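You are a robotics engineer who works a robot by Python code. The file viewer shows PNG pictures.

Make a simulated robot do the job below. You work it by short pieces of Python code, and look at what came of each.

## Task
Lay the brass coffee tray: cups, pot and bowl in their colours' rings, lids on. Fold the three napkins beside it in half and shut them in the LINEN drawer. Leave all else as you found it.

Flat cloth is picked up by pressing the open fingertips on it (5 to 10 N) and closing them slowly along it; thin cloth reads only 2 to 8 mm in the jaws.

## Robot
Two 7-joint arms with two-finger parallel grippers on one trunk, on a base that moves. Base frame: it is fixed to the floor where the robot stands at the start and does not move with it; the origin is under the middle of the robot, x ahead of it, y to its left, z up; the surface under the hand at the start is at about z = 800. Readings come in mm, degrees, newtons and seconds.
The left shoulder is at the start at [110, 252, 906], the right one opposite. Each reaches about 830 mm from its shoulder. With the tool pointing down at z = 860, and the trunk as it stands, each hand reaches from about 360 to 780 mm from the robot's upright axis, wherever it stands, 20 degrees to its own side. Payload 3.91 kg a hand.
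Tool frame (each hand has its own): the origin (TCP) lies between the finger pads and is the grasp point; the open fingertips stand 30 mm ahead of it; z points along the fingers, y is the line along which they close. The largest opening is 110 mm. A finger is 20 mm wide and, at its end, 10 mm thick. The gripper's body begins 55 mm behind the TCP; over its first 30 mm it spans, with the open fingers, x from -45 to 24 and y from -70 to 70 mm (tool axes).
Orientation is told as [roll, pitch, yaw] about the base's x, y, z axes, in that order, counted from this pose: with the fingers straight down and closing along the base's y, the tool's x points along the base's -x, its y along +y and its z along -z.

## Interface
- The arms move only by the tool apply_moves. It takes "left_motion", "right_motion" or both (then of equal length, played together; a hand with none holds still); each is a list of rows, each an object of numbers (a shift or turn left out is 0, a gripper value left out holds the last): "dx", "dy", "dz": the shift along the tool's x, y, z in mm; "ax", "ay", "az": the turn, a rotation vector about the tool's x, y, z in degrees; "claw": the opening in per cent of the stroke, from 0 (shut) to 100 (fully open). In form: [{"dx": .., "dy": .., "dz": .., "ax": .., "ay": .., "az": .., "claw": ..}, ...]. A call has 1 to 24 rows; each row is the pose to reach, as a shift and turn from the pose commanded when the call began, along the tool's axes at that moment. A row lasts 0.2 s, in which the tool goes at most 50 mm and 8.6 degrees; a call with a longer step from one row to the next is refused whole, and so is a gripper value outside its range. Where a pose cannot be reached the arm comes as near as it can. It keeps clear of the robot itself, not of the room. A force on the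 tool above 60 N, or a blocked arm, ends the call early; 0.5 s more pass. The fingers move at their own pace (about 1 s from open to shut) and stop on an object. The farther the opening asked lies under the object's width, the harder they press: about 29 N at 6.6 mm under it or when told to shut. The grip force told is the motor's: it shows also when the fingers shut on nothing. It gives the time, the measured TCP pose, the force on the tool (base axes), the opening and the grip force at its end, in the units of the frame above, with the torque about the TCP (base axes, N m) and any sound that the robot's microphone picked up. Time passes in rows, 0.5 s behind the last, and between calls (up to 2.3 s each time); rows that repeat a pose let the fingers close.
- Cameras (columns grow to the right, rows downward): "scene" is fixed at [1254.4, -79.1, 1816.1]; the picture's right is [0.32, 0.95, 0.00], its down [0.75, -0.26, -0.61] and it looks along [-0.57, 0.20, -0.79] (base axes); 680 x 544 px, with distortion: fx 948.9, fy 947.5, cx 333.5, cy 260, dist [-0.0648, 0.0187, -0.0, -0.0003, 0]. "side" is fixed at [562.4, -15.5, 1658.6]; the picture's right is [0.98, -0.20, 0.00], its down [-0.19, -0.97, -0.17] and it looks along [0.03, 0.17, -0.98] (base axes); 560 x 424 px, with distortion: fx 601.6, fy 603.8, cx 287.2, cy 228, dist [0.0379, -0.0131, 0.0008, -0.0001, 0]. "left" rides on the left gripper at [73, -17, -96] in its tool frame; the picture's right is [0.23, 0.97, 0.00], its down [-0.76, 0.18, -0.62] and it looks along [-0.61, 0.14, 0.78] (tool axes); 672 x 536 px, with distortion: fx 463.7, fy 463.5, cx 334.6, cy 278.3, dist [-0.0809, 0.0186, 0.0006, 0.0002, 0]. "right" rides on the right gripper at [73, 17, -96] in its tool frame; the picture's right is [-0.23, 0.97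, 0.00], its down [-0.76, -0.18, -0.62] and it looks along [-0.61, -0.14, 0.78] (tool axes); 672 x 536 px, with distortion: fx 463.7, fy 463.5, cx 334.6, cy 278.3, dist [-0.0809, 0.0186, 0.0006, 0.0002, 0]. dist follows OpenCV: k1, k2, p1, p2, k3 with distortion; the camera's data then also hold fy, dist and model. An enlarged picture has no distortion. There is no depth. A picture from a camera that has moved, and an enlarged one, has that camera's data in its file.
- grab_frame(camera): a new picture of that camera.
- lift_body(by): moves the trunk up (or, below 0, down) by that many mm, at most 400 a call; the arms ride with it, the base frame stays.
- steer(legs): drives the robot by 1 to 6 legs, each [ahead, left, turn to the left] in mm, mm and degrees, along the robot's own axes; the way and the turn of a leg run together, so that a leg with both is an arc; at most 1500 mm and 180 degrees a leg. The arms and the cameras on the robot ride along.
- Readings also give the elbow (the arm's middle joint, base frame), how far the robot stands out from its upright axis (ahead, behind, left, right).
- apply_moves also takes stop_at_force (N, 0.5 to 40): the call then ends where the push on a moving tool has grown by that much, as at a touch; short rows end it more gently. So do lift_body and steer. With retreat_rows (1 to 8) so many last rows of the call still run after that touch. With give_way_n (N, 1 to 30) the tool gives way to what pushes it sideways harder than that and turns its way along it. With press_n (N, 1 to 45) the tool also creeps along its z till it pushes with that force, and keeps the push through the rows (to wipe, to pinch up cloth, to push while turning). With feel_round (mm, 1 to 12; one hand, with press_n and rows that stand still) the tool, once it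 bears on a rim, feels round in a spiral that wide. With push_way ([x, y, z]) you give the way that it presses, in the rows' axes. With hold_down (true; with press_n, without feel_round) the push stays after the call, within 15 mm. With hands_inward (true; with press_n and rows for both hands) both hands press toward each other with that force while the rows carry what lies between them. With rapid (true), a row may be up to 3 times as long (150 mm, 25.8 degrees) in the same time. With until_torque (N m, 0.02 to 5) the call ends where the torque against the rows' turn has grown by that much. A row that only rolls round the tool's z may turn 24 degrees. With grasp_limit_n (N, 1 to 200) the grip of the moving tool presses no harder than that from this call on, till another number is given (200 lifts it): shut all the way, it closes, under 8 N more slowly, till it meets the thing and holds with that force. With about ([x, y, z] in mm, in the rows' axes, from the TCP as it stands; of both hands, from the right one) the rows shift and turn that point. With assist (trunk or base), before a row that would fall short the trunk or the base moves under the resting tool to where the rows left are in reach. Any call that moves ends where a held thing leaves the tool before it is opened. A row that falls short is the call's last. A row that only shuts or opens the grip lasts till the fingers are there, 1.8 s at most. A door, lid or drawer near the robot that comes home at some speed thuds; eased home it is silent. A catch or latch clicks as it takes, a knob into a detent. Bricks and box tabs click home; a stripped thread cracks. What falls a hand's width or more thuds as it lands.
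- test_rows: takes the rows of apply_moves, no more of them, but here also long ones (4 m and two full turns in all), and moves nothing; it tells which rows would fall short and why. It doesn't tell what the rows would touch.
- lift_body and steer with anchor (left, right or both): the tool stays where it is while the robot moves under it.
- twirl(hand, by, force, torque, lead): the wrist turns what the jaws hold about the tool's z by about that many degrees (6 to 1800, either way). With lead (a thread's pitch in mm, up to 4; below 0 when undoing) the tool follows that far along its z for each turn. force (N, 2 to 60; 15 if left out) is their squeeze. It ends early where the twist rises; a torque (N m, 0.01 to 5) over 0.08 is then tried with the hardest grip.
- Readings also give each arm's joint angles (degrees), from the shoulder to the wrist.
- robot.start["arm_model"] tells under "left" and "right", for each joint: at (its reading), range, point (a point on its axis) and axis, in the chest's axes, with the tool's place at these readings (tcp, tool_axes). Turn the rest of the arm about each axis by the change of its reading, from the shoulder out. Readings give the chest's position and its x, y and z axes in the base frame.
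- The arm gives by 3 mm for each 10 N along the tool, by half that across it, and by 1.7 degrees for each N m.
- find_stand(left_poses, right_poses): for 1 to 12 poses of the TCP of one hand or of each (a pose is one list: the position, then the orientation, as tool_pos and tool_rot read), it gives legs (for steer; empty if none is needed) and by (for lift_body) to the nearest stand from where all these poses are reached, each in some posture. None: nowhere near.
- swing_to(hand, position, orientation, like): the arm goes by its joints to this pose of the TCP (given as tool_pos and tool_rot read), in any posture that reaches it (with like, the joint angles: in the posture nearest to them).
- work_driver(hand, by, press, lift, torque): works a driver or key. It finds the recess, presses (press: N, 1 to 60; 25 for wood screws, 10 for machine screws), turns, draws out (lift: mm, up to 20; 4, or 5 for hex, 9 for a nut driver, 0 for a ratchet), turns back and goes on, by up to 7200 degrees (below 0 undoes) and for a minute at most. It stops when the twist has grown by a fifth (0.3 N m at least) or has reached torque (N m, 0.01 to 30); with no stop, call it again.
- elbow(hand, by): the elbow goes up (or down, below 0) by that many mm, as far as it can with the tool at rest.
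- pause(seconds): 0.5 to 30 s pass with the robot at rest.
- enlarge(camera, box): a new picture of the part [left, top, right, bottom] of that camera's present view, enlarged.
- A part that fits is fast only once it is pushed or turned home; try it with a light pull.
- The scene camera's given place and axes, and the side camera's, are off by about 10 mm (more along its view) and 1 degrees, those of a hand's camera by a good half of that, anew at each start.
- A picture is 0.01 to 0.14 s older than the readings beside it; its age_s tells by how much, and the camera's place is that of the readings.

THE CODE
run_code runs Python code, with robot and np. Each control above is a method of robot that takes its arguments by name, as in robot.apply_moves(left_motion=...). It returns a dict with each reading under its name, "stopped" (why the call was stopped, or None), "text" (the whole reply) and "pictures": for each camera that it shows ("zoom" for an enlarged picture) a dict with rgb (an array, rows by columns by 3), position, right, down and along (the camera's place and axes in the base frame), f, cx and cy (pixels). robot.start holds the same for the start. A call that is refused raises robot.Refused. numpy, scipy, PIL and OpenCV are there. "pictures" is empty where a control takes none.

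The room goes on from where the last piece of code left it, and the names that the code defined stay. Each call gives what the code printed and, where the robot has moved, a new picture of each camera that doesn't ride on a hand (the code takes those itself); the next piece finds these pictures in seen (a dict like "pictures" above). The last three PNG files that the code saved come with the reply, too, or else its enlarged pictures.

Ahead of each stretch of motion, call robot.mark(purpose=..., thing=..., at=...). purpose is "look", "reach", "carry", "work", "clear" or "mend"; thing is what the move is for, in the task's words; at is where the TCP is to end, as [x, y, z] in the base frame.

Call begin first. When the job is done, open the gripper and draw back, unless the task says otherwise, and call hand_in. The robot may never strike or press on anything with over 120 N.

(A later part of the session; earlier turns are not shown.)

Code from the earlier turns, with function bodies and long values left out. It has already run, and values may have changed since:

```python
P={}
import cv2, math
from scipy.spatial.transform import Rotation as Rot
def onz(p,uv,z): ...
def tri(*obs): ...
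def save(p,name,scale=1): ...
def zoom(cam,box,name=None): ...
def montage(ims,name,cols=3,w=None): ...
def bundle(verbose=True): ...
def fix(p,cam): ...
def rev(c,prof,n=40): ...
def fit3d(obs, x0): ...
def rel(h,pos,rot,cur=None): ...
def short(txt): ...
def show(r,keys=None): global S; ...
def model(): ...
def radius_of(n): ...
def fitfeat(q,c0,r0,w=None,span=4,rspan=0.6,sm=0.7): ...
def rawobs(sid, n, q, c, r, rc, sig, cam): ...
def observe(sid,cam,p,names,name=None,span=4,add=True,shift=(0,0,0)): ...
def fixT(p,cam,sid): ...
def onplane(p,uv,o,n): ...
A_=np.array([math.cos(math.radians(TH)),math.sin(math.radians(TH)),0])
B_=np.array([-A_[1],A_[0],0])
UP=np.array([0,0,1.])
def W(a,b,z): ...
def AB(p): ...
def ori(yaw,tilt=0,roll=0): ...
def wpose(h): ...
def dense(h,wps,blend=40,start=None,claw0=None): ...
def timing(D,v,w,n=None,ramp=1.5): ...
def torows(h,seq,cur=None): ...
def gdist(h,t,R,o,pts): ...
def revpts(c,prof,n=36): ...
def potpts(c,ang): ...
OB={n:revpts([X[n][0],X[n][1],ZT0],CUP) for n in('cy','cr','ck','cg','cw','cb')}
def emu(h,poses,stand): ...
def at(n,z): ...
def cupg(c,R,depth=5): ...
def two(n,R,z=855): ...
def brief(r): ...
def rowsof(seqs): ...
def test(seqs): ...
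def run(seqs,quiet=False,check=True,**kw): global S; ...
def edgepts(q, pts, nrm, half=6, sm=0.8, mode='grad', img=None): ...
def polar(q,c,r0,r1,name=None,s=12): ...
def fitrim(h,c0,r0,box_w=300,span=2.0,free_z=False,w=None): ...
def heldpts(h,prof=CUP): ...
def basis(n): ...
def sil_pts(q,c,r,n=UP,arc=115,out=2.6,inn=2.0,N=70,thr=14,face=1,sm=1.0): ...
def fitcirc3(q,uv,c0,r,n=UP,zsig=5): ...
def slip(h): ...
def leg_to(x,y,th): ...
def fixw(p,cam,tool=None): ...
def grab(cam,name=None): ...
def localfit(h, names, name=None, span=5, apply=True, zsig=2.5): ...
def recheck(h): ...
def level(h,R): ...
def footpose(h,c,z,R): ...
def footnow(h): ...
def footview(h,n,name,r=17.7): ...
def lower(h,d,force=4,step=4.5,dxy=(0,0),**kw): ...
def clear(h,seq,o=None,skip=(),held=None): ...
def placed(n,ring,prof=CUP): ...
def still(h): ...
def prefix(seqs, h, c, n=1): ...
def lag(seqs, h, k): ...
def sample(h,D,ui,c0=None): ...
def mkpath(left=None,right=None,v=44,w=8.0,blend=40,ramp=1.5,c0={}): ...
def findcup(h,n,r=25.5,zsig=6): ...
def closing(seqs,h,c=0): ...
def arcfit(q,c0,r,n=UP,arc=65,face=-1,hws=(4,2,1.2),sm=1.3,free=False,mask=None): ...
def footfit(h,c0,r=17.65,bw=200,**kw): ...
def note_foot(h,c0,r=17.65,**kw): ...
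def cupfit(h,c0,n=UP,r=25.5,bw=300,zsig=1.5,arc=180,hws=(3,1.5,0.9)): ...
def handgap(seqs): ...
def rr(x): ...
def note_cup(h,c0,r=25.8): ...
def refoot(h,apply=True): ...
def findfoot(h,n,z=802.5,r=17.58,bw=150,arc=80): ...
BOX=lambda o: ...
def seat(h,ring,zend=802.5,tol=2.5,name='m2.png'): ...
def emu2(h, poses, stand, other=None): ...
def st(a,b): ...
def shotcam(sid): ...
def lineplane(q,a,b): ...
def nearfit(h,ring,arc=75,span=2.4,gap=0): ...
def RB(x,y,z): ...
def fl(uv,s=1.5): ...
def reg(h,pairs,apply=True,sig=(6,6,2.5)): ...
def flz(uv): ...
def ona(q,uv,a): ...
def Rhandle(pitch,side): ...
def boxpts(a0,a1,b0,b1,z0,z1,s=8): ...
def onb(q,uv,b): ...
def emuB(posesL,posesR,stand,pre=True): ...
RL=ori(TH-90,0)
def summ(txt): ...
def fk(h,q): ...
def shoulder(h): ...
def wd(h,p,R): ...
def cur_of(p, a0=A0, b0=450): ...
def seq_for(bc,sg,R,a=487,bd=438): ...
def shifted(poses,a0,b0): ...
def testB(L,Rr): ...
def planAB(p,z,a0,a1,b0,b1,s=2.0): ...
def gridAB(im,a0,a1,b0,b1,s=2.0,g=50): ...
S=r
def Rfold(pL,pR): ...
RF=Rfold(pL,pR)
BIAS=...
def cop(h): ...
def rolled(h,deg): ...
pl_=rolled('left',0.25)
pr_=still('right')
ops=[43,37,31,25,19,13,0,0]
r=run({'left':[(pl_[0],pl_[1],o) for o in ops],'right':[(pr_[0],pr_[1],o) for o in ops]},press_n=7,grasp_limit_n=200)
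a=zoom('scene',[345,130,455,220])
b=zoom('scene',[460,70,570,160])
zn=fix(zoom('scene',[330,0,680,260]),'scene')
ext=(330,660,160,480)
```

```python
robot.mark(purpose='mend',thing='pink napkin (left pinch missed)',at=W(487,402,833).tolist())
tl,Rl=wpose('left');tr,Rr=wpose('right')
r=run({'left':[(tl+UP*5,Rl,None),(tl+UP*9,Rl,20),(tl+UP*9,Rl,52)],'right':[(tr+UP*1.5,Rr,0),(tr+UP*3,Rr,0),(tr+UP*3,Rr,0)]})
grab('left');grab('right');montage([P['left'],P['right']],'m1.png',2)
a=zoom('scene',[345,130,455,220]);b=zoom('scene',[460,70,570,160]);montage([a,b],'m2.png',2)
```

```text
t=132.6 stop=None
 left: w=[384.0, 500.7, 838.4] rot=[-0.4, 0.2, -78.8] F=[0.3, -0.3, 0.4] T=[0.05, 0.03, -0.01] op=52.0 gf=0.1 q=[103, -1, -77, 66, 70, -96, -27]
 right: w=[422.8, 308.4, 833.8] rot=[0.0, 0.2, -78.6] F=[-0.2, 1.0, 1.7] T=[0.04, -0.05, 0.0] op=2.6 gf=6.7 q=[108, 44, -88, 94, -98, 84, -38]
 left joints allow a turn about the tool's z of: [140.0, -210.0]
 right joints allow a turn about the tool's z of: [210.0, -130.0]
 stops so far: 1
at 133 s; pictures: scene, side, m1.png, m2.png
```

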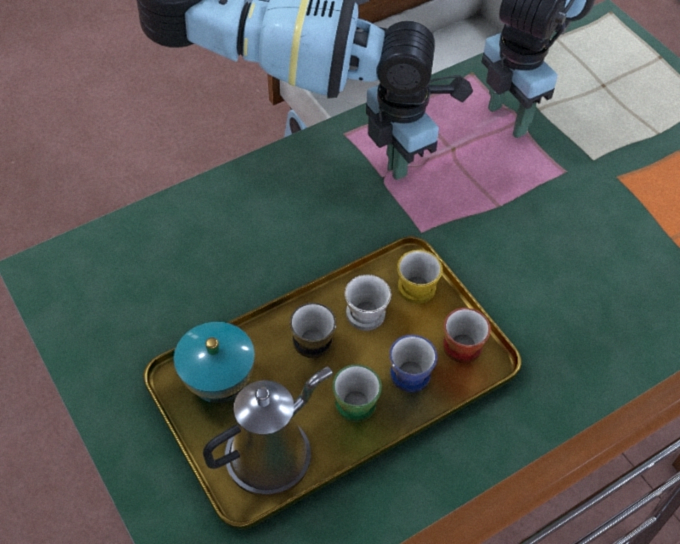

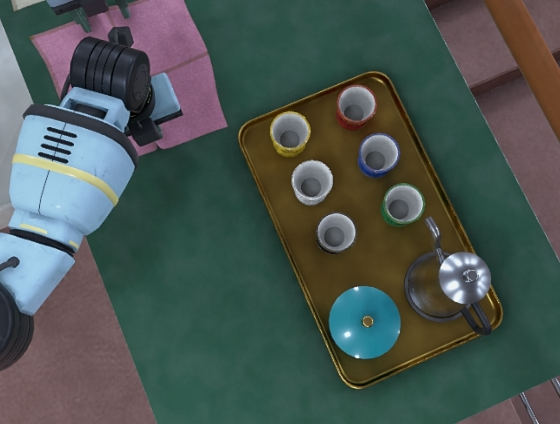

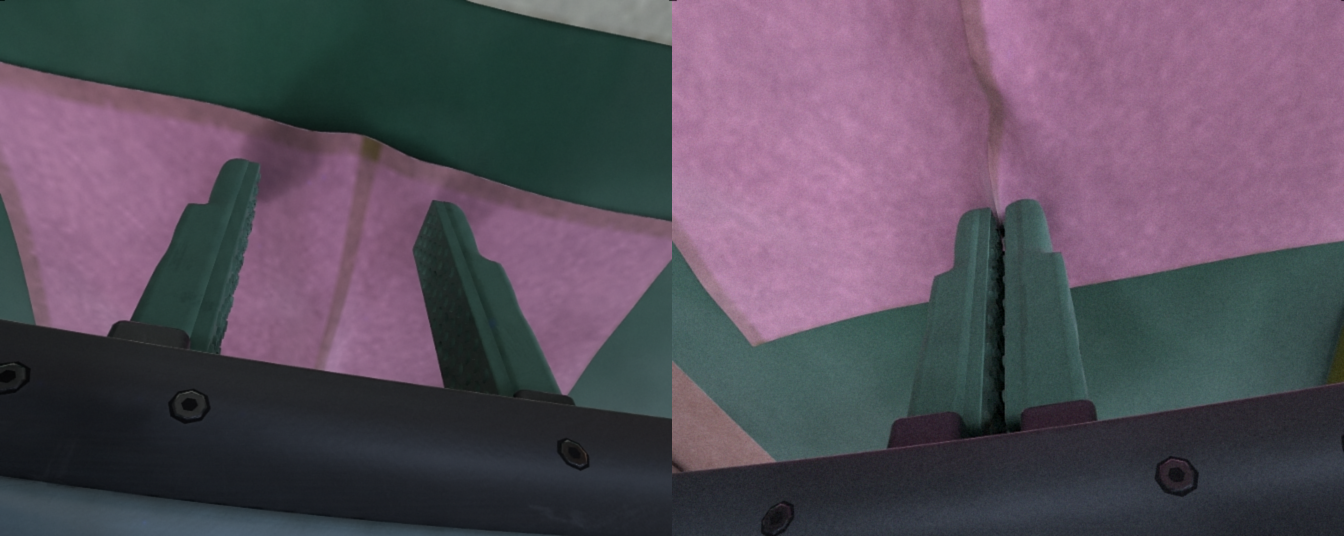

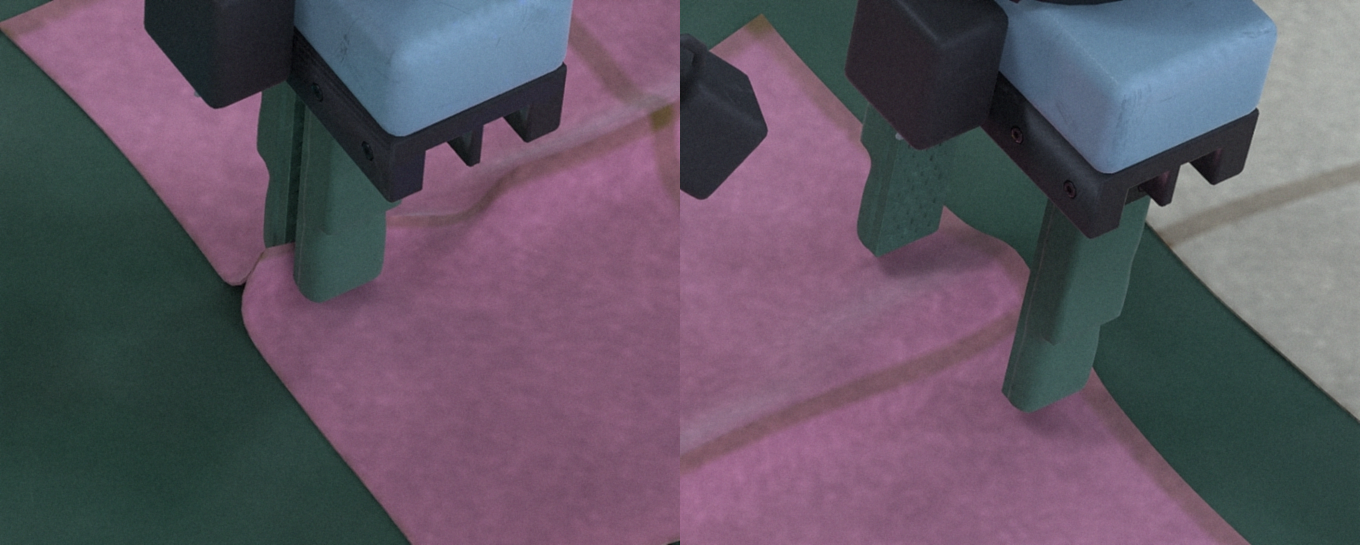

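```python
tl,Rl=wpose('left');p=tl+A_*1.0-UP*3;R_=Rot.from_rotvec(B_*math.radians(0.1)).as_matrix()@RF
r=run({'left':[(p,R_,None)]*4},press_n=8);print(cop('left'))
t,R=wpose('left')
r=run({'left':[(t,R,o) for o in(34,16,0,0)]},press_n=8)
grab('left');a=zoom('scene',[460,70,570,160]);montage([P['left'],a],'m1.png',2)
```

```text
t=133.9 stop=None
 left: w=[384.5, 499.9, 832.5] rot=[0.3, 0.0, -78.7] F=[-1.3, 0.4, 8.2] T=[0.12, -0.02, 0.01] op=52.0 gf=0.1 q=[102, -1, -77, 66, 69, -94, -27]
 right: w=[422.1, 308.1, 833.7] rot=[0.0, 0.1, -78.7] F=[0.3, 0.8, 3.0] T=[0.07, -0.03, -0.01] op=2.6 gf=6.3 q=[108, 44, -88, 94, -98, 84, -38]
 left_mean force: [-1.24, 0.51, 7.99]
 right_mean force: [0.49, 0.96, 2.29]
 left joints allow a turn about the tool's z of: [140.0, -220.0]
 stops so far: 1
(8.0, [14.0, 4.0])
t=140.5 stop=None
 left: w=[384.2, 499.4, 832.6] rot=[0.0, -0.2, -78.8] F=[-1.7, -0.6, 7.8] T=[0.06, 0.08, 0.01] op=7.0 gf=5.4 q=[102, -1, -77, 66, 69, -94, -27]
 right: w=[422.0, 308.0, 833.7] rot=[0.0, 0.1, -78.7] F=[0.0, 0.7, 2.7] T=[0.05, -0.06, 0.0] op=2.6 gf=7.0 q=[108, 44, -88, 94, -98, 84, -38]
 left_mean force: [-1.64, -0.77, 8.01]
 right_mean force: [0.21, 0.92, 2.44]
 left joints allow a turn about the tool's z of: [140.0, -220.0]
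 stops so far: 1
at 141 s; pictures: scene, side, m1.png
```

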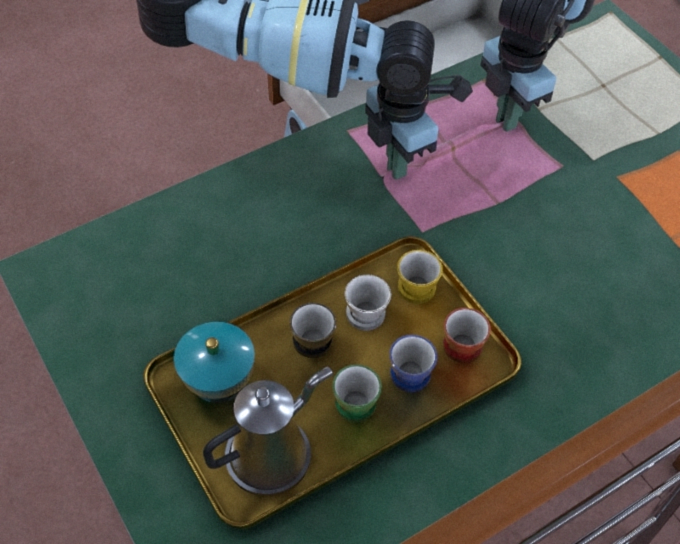

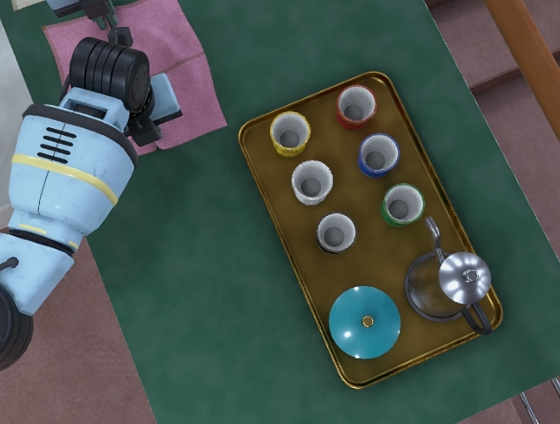

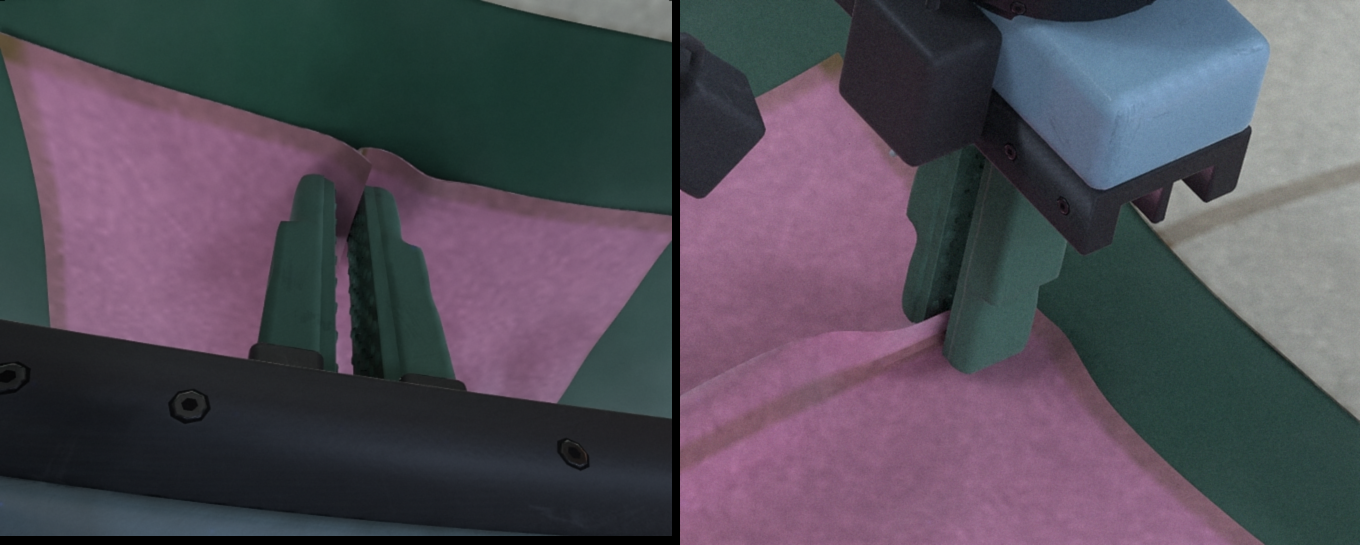

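```python
r=run({'left':[(*wpose('left'),0)]*2},press_n=6)
zn=fix(zoom('scene',[330,0,680,260]),'scene');ext=(330,660,160,480);im=gridAB(planAB(zn,803,*ext),*ext)
grab('left');im2=gridAB(planAB(fixw(P['left'],'left'),803,*ext),*ext);montage([im,im2],'m1.png',2)
print(AB(wpose('left')[0]),AB(wpose('right')[0]))
```

```text
t=141.1 stop=None
 left: w=[384.2, 499.4, 832.7] rot=[0.0, -0.2, -78.8] F=[-1.8, -0.9, 5.8] T=[0.07, 0.08, 0.0] op=6.8 gf=5.0 q=[102, -1, -77, 66, 69, -95, -27]
 right: w=[422.0, 308.0, 833.7] rot=[0.0, 0.1, -78.7] F=[0.0, 0.7, 2.7] T=[0.05, -0.03, -0.01] op=2.6 gf=5.9 q=[108, 44, -88, 94, -98, 84, -38]
 left_mean force: [-1.59, -0.88, 6.9]
 right_mean force: [0.07, 0.84, 2.58]
 left joints allow a turn about the tool's z of: [140.0, -220.0]
 stops so far: 1
[485.3 401.8 832.7] [479.7 206.8 833.7]
at 141 s; pictures: scene, side, m1.png
```

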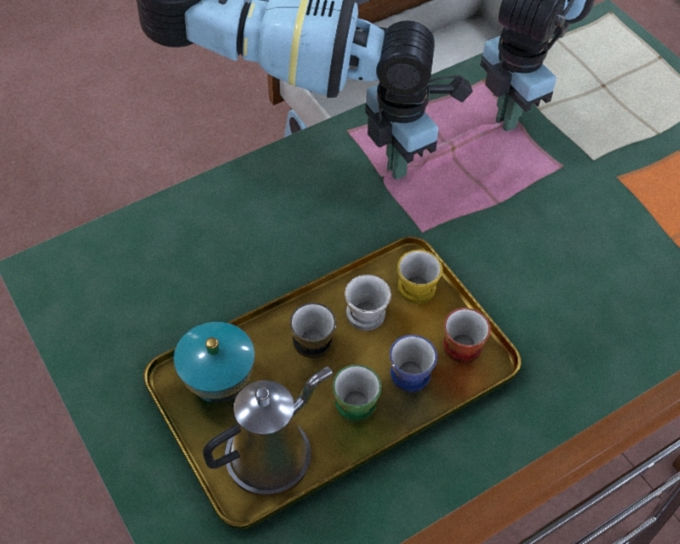

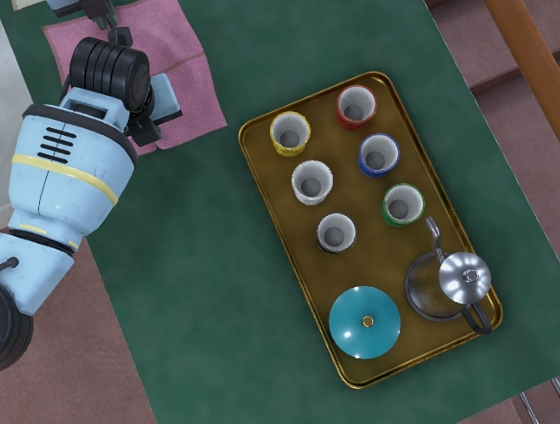

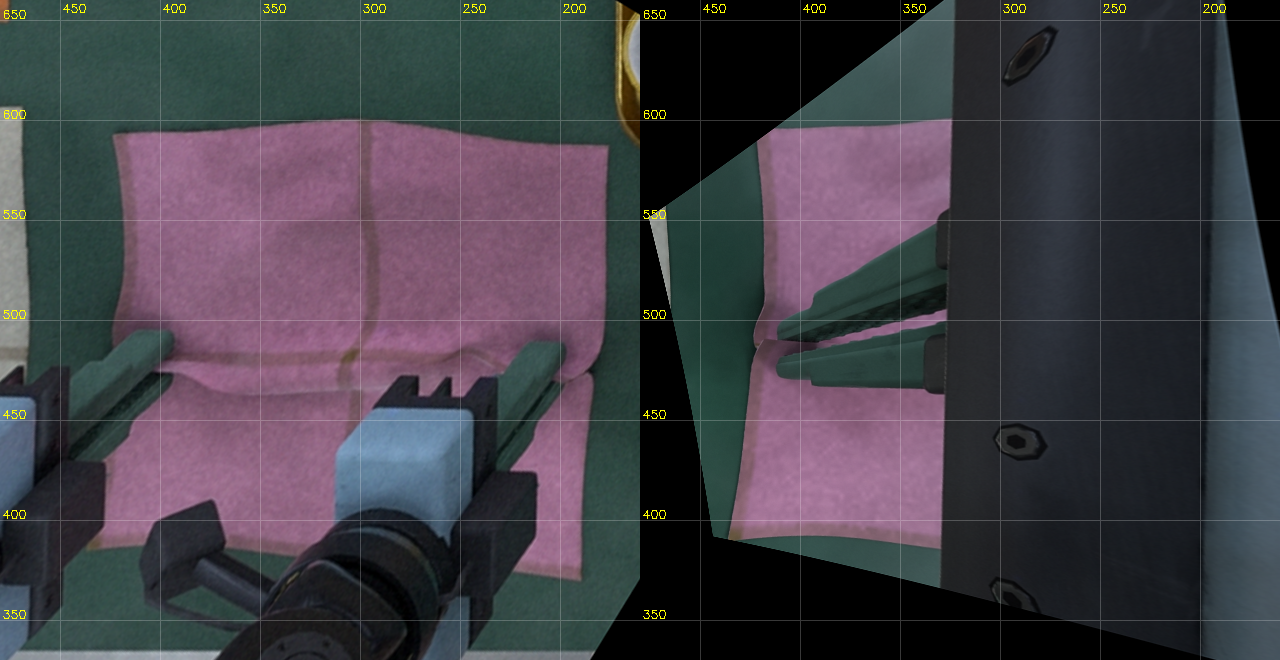

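```python
robot.mark(purpose='work',thing='pink napkin (lift it so that it folds in half)',at=W(485,402,955).tolist())
tl,Rl=wpose('left');tr,Rr=wpose('right')
seqs=mkpath(left=[(np.r_[tl[:2],955],RF)],right=[(np.r_[tr[:2],955],RF)],v=24)
for h in seqs: seqs[h]=[(p,R,0) for p,R,_ in seqs[h]]
r=run(seqs)
grab('left');grab('right');montage([P['left'],P['right']],'m1.png',2);zoom('scene',[330,10,590,220],'m2.png')
```

```text
t=143.0 stop=None
 left: w=[385.3, 501.1, 951.8] rot=[-0.2, -0.1, -78.3] F=[0.5, -0.4, 0.1] T=[0.06, 0.05, -0.02] op=2.1 gf=29.4 q=[114, -1, -74, 68, 79, -103, -25]
 right: w=[422.8, 308.1, 953.2] rot=[-0.1, 0.0, -78.7] F=[-0.4, 0.1, 0.0] T=[-0.01, -0.05, 0.0] op=2.3 gf=6.1 q=[118, 44, -82, 96, -90, 97, -37]
 left joints allow a turn about the tool's z of: [140.0, -200.0]
 right joints allow a turn about the tool's z of: [210.0, -130.0]
 stops so far: 1
at 144 s; pictures: scene, side, m1.png, m2.png
```

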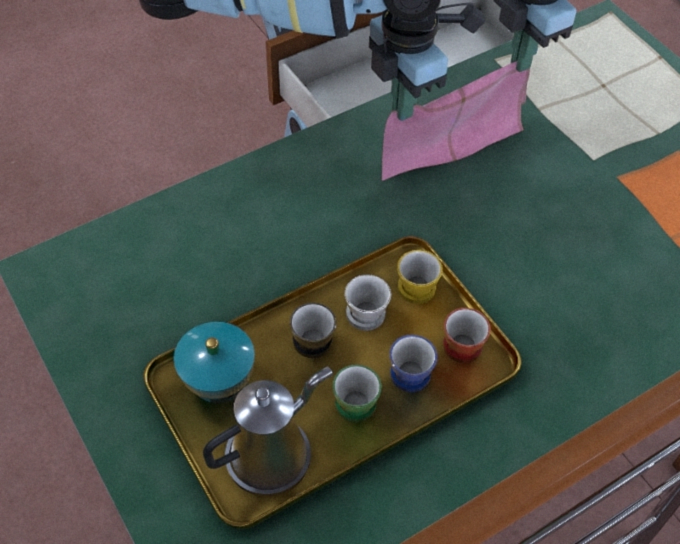

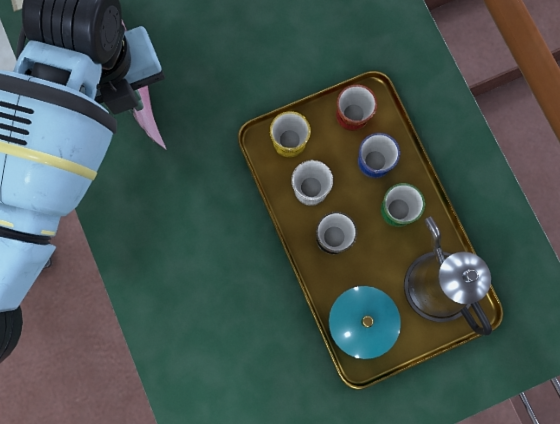

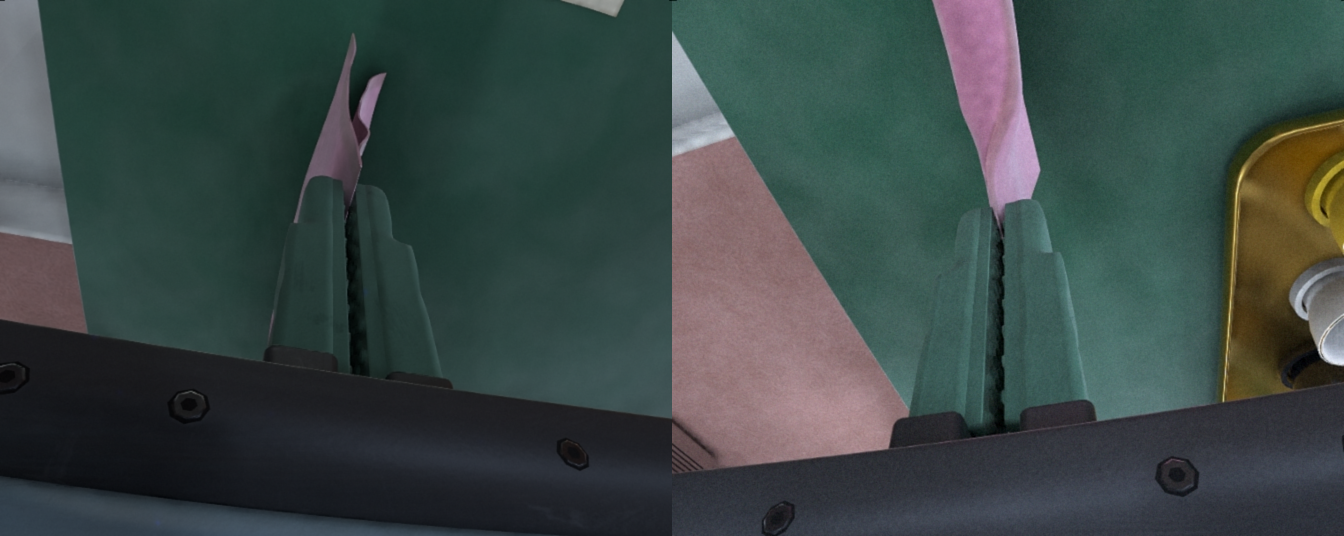

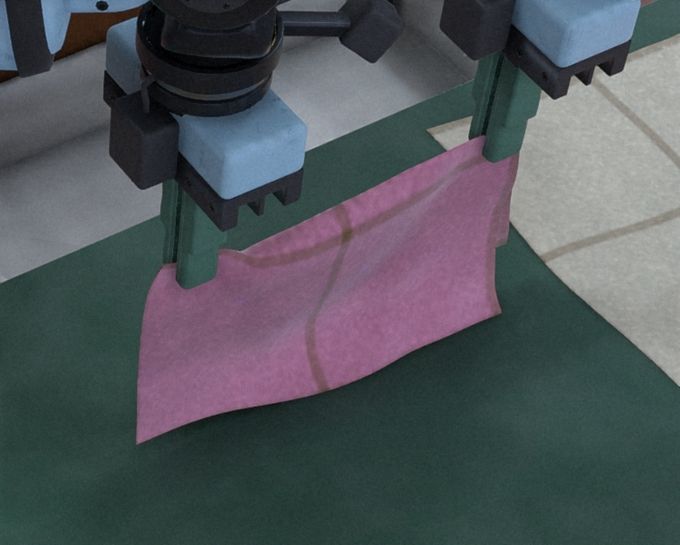

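```python
zn=fix(zoom('scene',[330,10,590,220]),'scene');q=fixw(P['left'],'left');sd=fix(grab('side'),'side')
print('near L',[(AB(x),e) for x,e in[tri((zn,(506,244)),(q,(353,33)))]])
print('far L',[(AB(x),e) for x,e in[tri((zn,(501,313)),(q,(386,72)))]])
print('far R',[(AB(x),e) for x,e in[tri((zn,(137,443)),(sd,(166,150)))]])
print('tips',AB(wpose('left')[0]-UP*30),AB(wpose('right')[0]-UP*30))
a=zoom('side',[100,60,200,170]);b=zoom('scene',[490,40,570,150]);montage([a,b],'m1.png',2)
```

```text
near L [(array([483.6, 436.2, 829.8]), [2.1, 2.1])]
far L [(array([506.8, 418.4, 803.2]), [0.8, 0.8])]
far R [(array([489.5, 173.2, 815.9]), [0.6, 0.6])]
tips [486.8 403.3 921.8] [480.5 206.8 923.2]
at 144 s; pictures: m1.png
```

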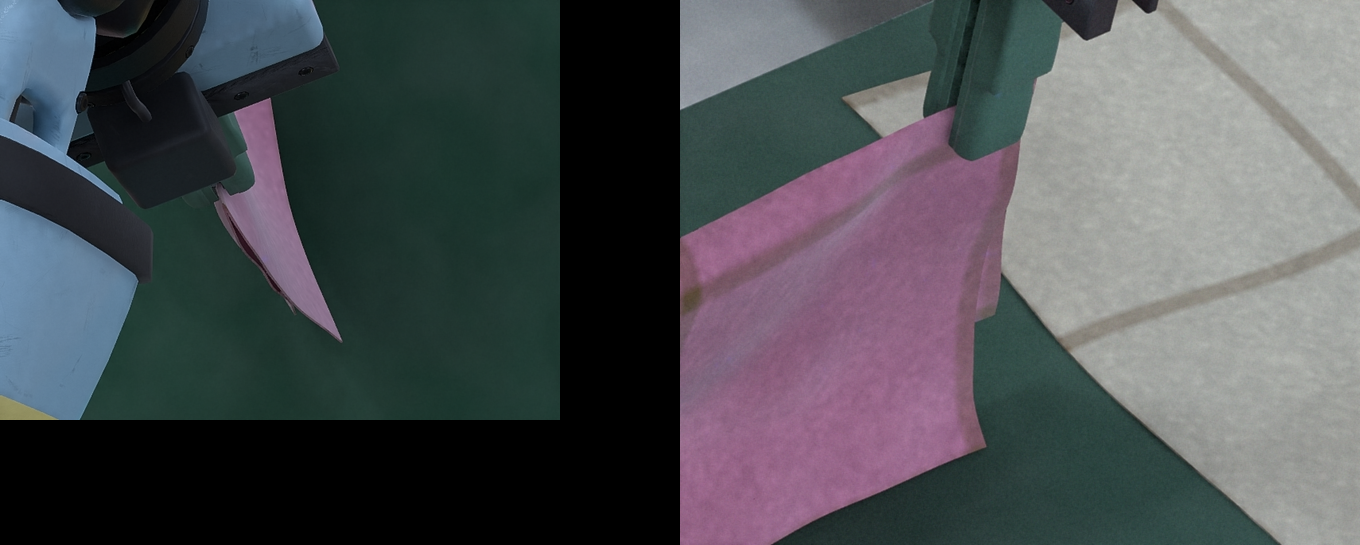

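```python
def pair(a,bc,zt,half,R=None,da=0):
    R=RL if R is None else R
    return (W(a+da,bc+half,zt+30),R),(W(a-da,bc-half,zt+30),R)
def mkpair(wps,half,**kw):
    prs=[pair(*w,half) for w in wps];D={h:dense(h,[p[i] for p in prs],kw.get('blend',30)) for i,h in enumerate(('left','right'))}
    v=kw.get('v',26);ramp=kw.get('ramp',2);n=max(timing(d,v,8,None,ramp) for d in D.values());ui=timing(D['left'],v,8,n,ramp)
    return {h:sample(h,d,ui) for h,d in D.items()}
def spacing(seqs): return [round(float(np.linalg.norm(a[0]-b[0])),1) for a,b in zip(seqs['left'],seqs['right'])]
OB['floor']=np.array([W(a,b,662) for a in range(122,340,6) for b in range(223,653,6)])
tl,_=wpose('left');tr,_=wpose('right');HALF=np.linalg.norm((tl-tr)[:2])/2;bc=(AB(tl)[1]+AB(tr)[1])/2;print(HALF,bc)
seqs=mkpair([(470,bc+10,942),(313,438,935),(313,438,800)],HALF,blend=[20,30],v=28)
print(len(seqs['left']),spacing(seqs),clear('left',seqs['left']),clear('right',seqs['right']),summ(test(seqs)))
robot.mark(purpose='carry',thing='pink napkin',at=W(194,536,698).tolist())
r=run(seqs);print(AB(wpose('left')[0]),AB(wpose('right')[0]))
grab('left');grab('right');montage([P['left'],P['right']],'m1.png',2)
```

```text
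98.29089336460979 305.00928860401046
15 [196.6, 196.6, 196.6, 196.6, 196.6, 196.6, 196.6, 196.6, 196.6, 196.6, 196.6, 196.6, 196.6, 196.6, 196.6] {'edge': (12, 'tip+', 14)} {'edge': (12, 'tip+', 14)} ok
t=147.5 stop=None
 left: w=[186.7, 592.5, 829.6] rot=[0.3, -0.1, -77.3] F=[0.7, -0.1, 0.2] T=[0.02, 0.08, -0.02] op=2.1 gf=29.2 q=[105, 30, -91, 124, 75, -90, 3]
 right: w=[229.3, 399.4, 830.3] rot=[-0.2, 0.0, -77.0] F=[-0.1, 0.1, 0.4] T=[-0.02, -0.01, 0.0] op=2.3 gf=5.4 q=[107, 35, -93, 126, -105, 88, 1]
 left joints allow a turn about the tool's z of: [180.0, -180.0]
 right joints allow a turn about the tool's z of: [180.0, -170.0]
 stops so far: 1
[313.3 536.4 829.6] [312.1 338.7 830.3]
at 148 s; pictures: scene, side, m1.png
```

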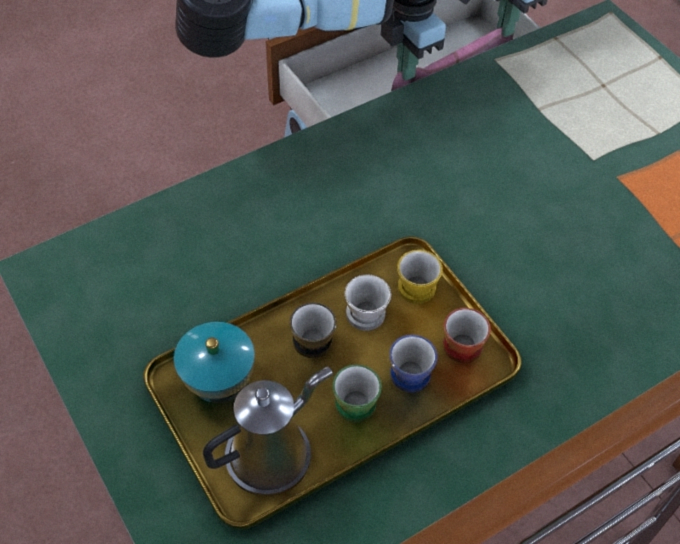

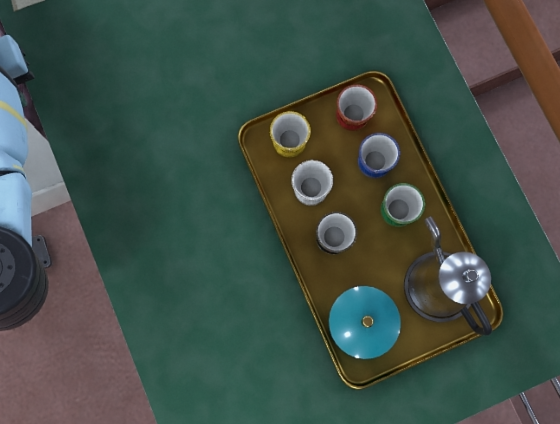

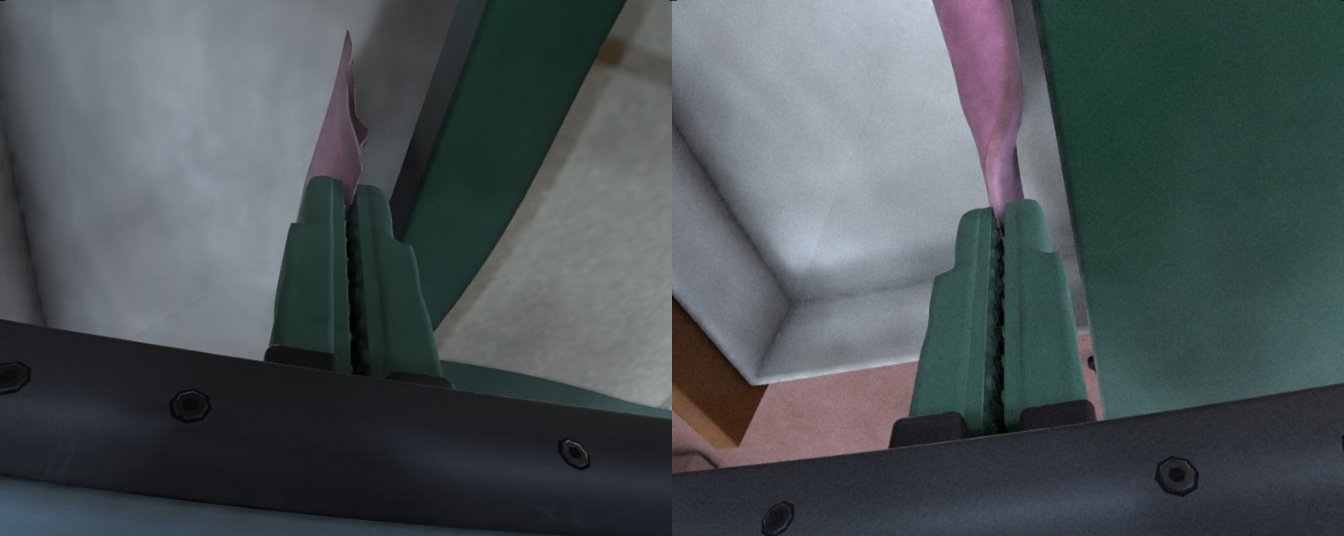

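```python
import inspect
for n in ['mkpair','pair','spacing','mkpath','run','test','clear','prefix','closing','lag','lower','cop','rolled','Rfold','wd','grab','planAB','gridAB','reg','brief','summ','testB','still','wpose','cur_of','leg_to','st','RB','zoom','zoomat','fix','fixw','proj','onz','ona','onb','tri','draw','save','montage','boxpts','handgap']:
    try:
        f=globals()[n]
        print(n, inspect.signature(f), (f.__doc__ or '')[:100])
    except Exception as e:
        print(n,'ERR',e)
print({k:np.shape(v) for k,v in OB.items()})
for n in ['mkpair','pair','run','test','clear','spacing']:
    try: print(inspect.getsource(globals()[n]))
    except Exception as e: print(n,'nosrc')
for c in ['scene','side','left','right']: grab(c)
from PIL import Image
Image.fromarray(np.hstack([P['left']['rgb'],P['right']['rgb']])).save('h.png')
Image.fromarray(P['scene']['rgb']).save('s.png')
Image.fromarray(P['side']['rgb']).save('d.png')
```

```text
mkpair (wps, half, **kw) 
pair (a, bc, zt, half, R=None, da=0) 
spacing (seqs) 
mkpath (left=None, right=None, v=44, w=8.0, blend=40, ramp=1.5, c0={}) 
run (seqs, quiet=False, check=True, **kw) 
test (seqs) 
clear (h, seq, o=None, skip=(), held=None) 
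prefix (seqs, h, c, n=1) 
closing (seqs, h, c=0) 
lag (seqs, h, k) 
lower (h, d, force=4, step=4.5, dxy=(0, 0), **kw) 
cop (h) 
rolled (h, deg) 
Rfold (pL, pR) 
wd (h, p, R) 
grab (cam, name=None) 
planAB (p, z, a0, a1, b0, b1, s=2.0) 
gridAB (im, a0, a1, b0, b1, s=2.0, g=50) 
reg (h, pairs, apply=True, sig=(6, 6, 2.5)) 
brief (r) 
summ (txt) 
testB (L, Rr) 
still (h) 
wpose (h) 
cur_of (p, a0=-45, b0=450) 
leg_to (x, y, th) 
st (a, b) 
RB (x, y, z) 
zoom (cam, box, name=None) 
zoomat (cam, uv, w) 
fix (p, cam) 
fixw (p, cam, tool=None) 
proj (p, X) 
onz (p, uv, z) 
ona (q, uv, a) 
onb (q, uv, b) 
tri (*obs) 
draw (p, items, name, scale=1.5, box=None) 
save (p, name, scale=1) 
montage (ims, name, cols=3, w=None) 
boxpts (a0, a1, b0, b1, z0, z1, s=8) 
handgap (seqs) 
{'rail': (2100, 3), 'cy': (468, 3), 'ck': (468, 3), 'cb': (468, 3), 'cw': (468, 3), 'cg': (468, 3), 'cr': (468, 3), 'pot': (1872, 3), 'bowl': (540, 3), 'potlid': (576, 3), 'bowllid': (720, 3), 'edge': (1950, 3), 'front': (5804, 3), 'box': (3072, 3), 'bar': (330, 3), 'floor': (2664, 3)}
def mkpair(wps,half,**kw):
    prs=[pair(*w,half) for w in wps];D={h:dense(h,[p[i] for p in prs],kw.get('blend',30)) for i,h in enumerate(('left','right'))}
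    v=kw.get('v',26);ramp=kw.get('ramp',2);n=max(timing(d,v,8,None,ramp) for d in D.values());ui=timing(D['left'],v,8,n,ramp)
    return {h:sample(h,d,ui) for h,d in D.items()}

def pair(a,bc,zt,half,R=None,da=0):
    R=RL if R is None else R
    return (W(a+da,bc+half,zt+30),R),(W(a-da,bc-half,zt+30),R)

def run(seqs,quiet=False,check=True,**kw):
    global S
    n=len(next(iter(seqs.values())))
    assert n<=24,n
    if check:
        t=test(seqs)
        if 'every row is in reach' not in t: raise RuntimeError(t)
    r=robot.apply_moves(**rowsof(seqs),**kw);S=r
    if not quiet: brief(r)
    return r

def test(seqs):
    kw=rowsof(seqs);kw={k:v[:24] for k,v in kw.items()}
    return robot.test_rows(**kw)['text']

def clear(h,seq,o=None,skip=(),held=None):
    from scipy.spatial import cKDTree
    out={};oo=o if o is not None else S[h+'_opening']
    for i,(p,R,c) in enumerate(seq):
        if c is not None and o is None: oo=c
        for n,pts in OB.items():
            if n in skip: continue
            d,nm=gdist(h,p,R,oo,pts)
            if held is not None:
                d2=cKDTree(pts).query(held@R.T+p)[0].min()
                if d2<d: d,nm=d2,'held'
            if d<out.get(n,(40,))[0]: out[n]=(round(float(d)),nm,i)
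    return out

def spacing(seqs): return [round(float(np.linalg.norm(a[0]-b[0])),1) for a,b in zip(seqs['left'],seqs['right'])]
at 148 s; pictures: h.png, s.png, d.png
```

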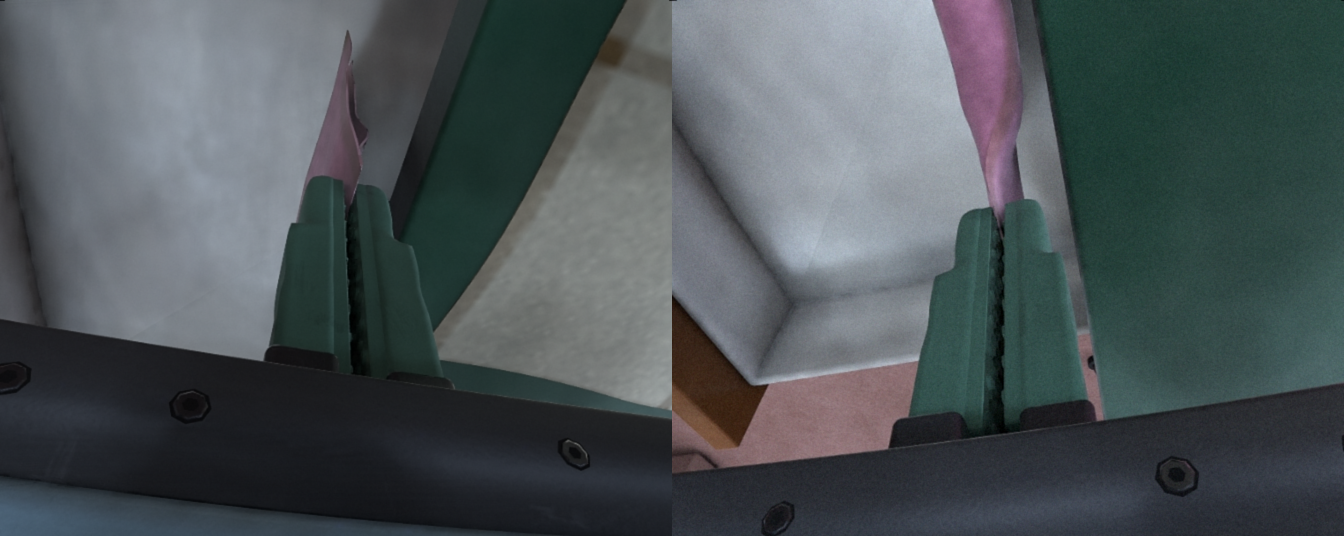

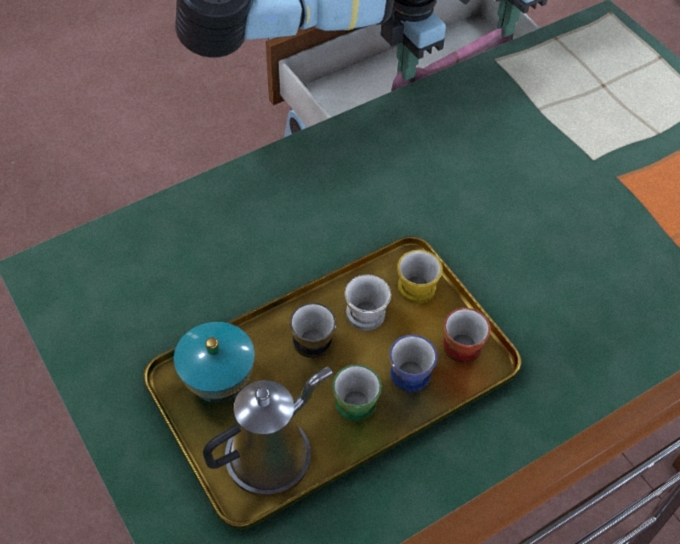

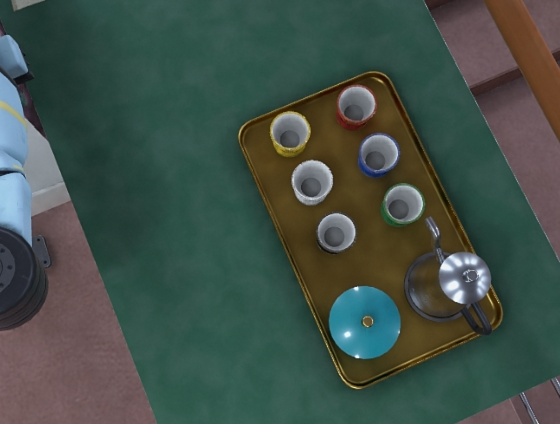

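```python
wps=[(315,438,776),(305,438,767),(288,438,755),(262,438,732),(236,438,707),(212,438,684),(196,438,668)]
sq=mkpair(wps,HALF,blend=12,v=12)
print(len(sq['left']),spacing(sq))
for h in sq: print(h,clear(h,sq[h]),[int(wd(h,p,R)) for p,R,c in sq[h][::3]])
for p,R,c in sq['left']: print(np.round(AB(p),1),c)
print(test(sq))
```

```text
18 [197.6, 197.2, 196.7, 196.6, 196.6, 196.6, 196.6, 196.6, 196.6, 196.6, 196.6, 196.6, 196.6, 196.6, 196.6, 196.6, 196.6, 196.6]
left {'edge': (8, 'fin+', 2), 'floor': (6, 'tip+', 17), 'front': (10, 'body', 17), 'box': (19, 'body', 17)} [355, 358, 343, 334, 328, 327]
right {'edge': (8, 'fin+', 2), 'floor': (6, 'tip+', 17), 'front': (10, 'body', 17), 'box': (19, 'body', 17)} [346, 350, 335, 326, 321, 320]
[313.5 536.4 826.7] None
[314.1 536.3 818.2] None
[313.3 536.3 806.8] None
[306.1 536.3 798.2] None
[296.9 536.3 791.3] None
[287.7 536.3 784.4] None
[279.  536.3 777. ] None
[270.4 536.3 769.4] None
[261.9 536.3 761.7] None
[253.6 536.3 753.9] None
[245.3 536.3 745.9] None
[237.  536.3 738. ] None
[228.8 536.3 730.1] None
[220.5 536.3 722.1] None
[212.3 536.3 714.2] None
[204.1 536.3 706.1] None
[198.  536.3 700. ] None
[196.  536.3 698. ] None
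every row is in reach
at 148 s; pictures: scene, side
```

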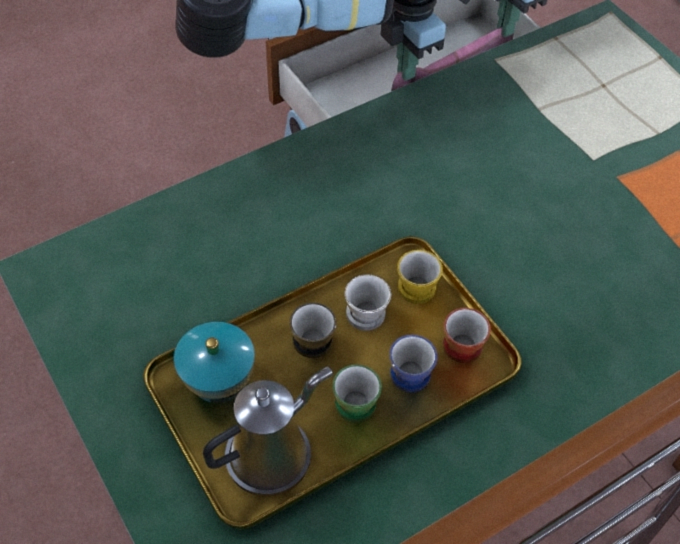

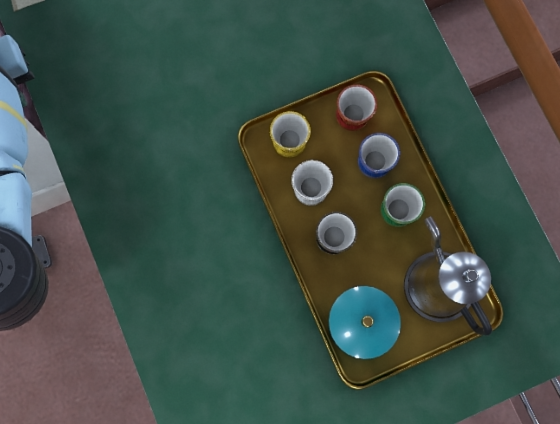

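```python
wps=[(313,438,776),(304,438,767),(287,438,755),(262,438,732),(236,438,707),(212,438,684),(198,438,671)]
sq=mkpair(wps,HALF,blend=12,v=11)
print(len(sq['left']))
robot.mark(purpose='carry',thing='pink napkin, folded, into the LINEN drawer',at=[float(x) for x in sq['left'][-1][0]])
r=run(sq)
for c in ['left','right']: grab(c)
Image.fromarray(np.hstack([P['left']['rgb'],P['right']['rgb']])).save('h.png')
```

```text
19
t=151.9 stop=None
 left: w=[74.1, 567.0, 700.9] rot=[-0.1, 0.1, -77.3] F=[0.4, -0.2, 0.1] T=[0.05, 0.04, -0.02] op=2.1 gf=29.3 q=[89, 28, -107, 130, 49, -85, 18]
 right: w=[117.8, 375.1, 701.1] rot=[-0.2, 0.0, -77.0] F=[-0.3, -0.1, 0.8] T=[0.02, -0.04, -0.01] op=2.3 gf=6.2 q=[90, 33, -109, 131, -132, 82, 15]
 left joints allow a turn about the tool's z of: [220.0, -190.0]
 right joints allow a turn about the tool's z of: [200.0, -220.0]
 stops so far: 1
at 152 s; pictures: scene, side, h.png
```

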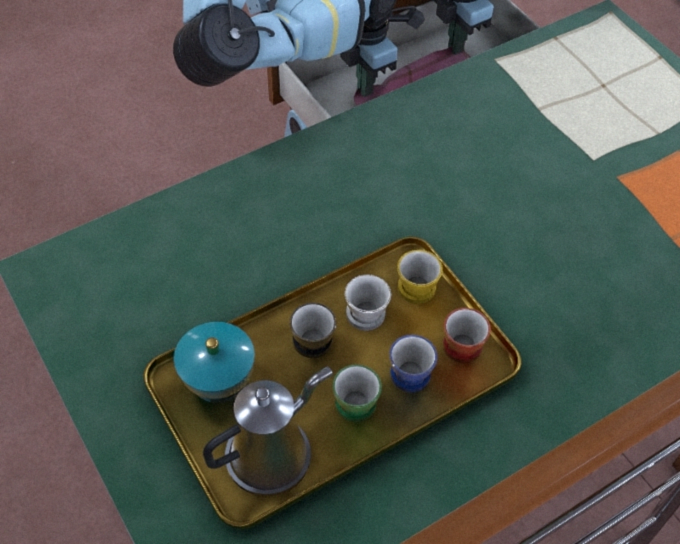

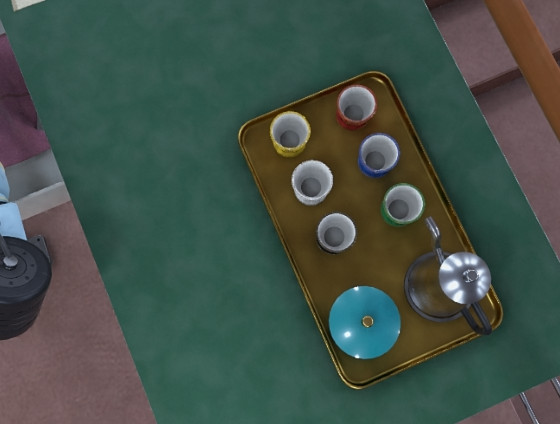

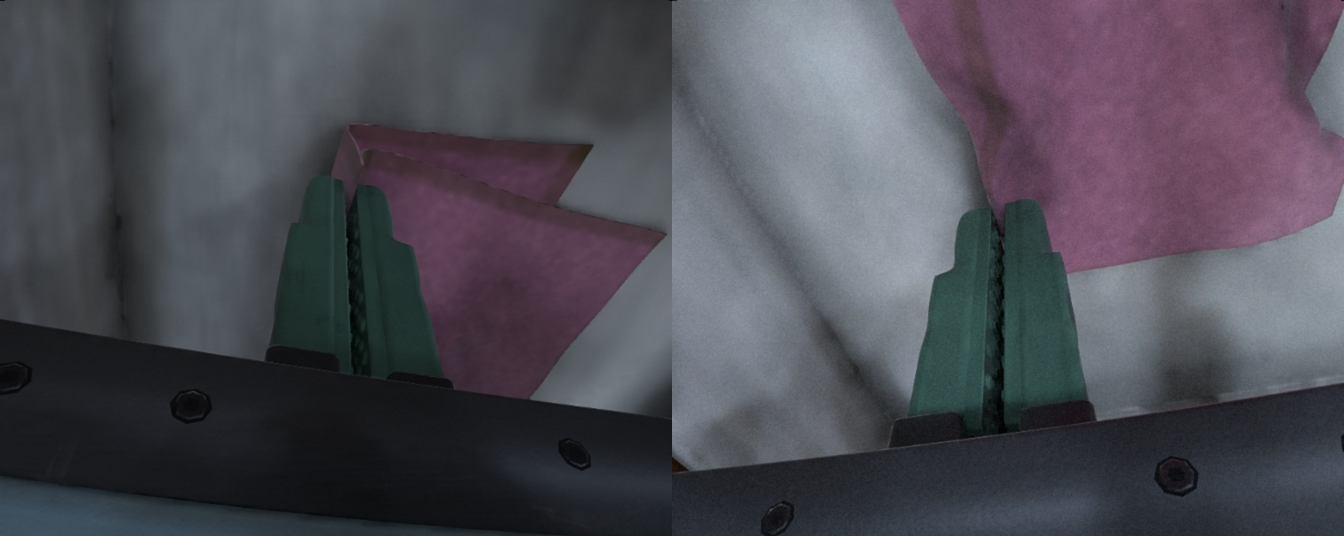

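```python
qL=fixw(P['left'],'left');qR=fixw(P['right'],'right');qs=fix(P['side'],'side');qc=fix(P['scene'],'scene')
for nm,uv,z in [('bottom corner',(593,145),663),('top corner',(667,234),665),('fold end bottom',(350,125),665),('fold top',(365,151),675)]:
    print(nm,np.round(AB(onz(qL,uv,z))))
for nm,uv,z in [('c',(660,217),665),('c2',(634,97),665),('edge',(400,272),665),('fold',(222,0),668)]:
    print(nm,np.round(AB(onz(qR,uv,z))))
ims=[gridAB(planAB(q,664,120,380,250,650,2.0),120,380,250,650,2.0) for q in (qL,qR,qs)]
print([np.shape(i) if not hasattr(i,'size') or isinstance(i,np.ndarray) else i.size for i in ims])
montage(ims,'m.png',cols=3)
```

```text
bottom corner [[269. 572. 663.]]
top corner [[311. 550. 665.]]
fold end bottom [[195. 561. 665.]]
fold top [[199. 558. 675.]]
c [[301. 318. 665.]]
c2 [[286. 361. 665.]]
edge [[215. 315. 665.]]
fold [[186. 406. 668.]]
[(520, 800, 3), (520, 800, 3), (520, 800, 3)]
at 152 s; pictures: none, as the robot has not moved
```

```python
ims=[gridAB(planAB(q,664,140,360,280,620,2.2),140,360,280,620,2.2) for q in (qL,qR)]
Image.fromarray(np.hstack(ims)).save('m1.png')
z1=zoom('side',[0,40,110,200]); z2=zoom('scene',[330,10,530,120])
print(type(z1))
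```

```text
<class 'dict'>
at 152 s; pictures: m1.png
```

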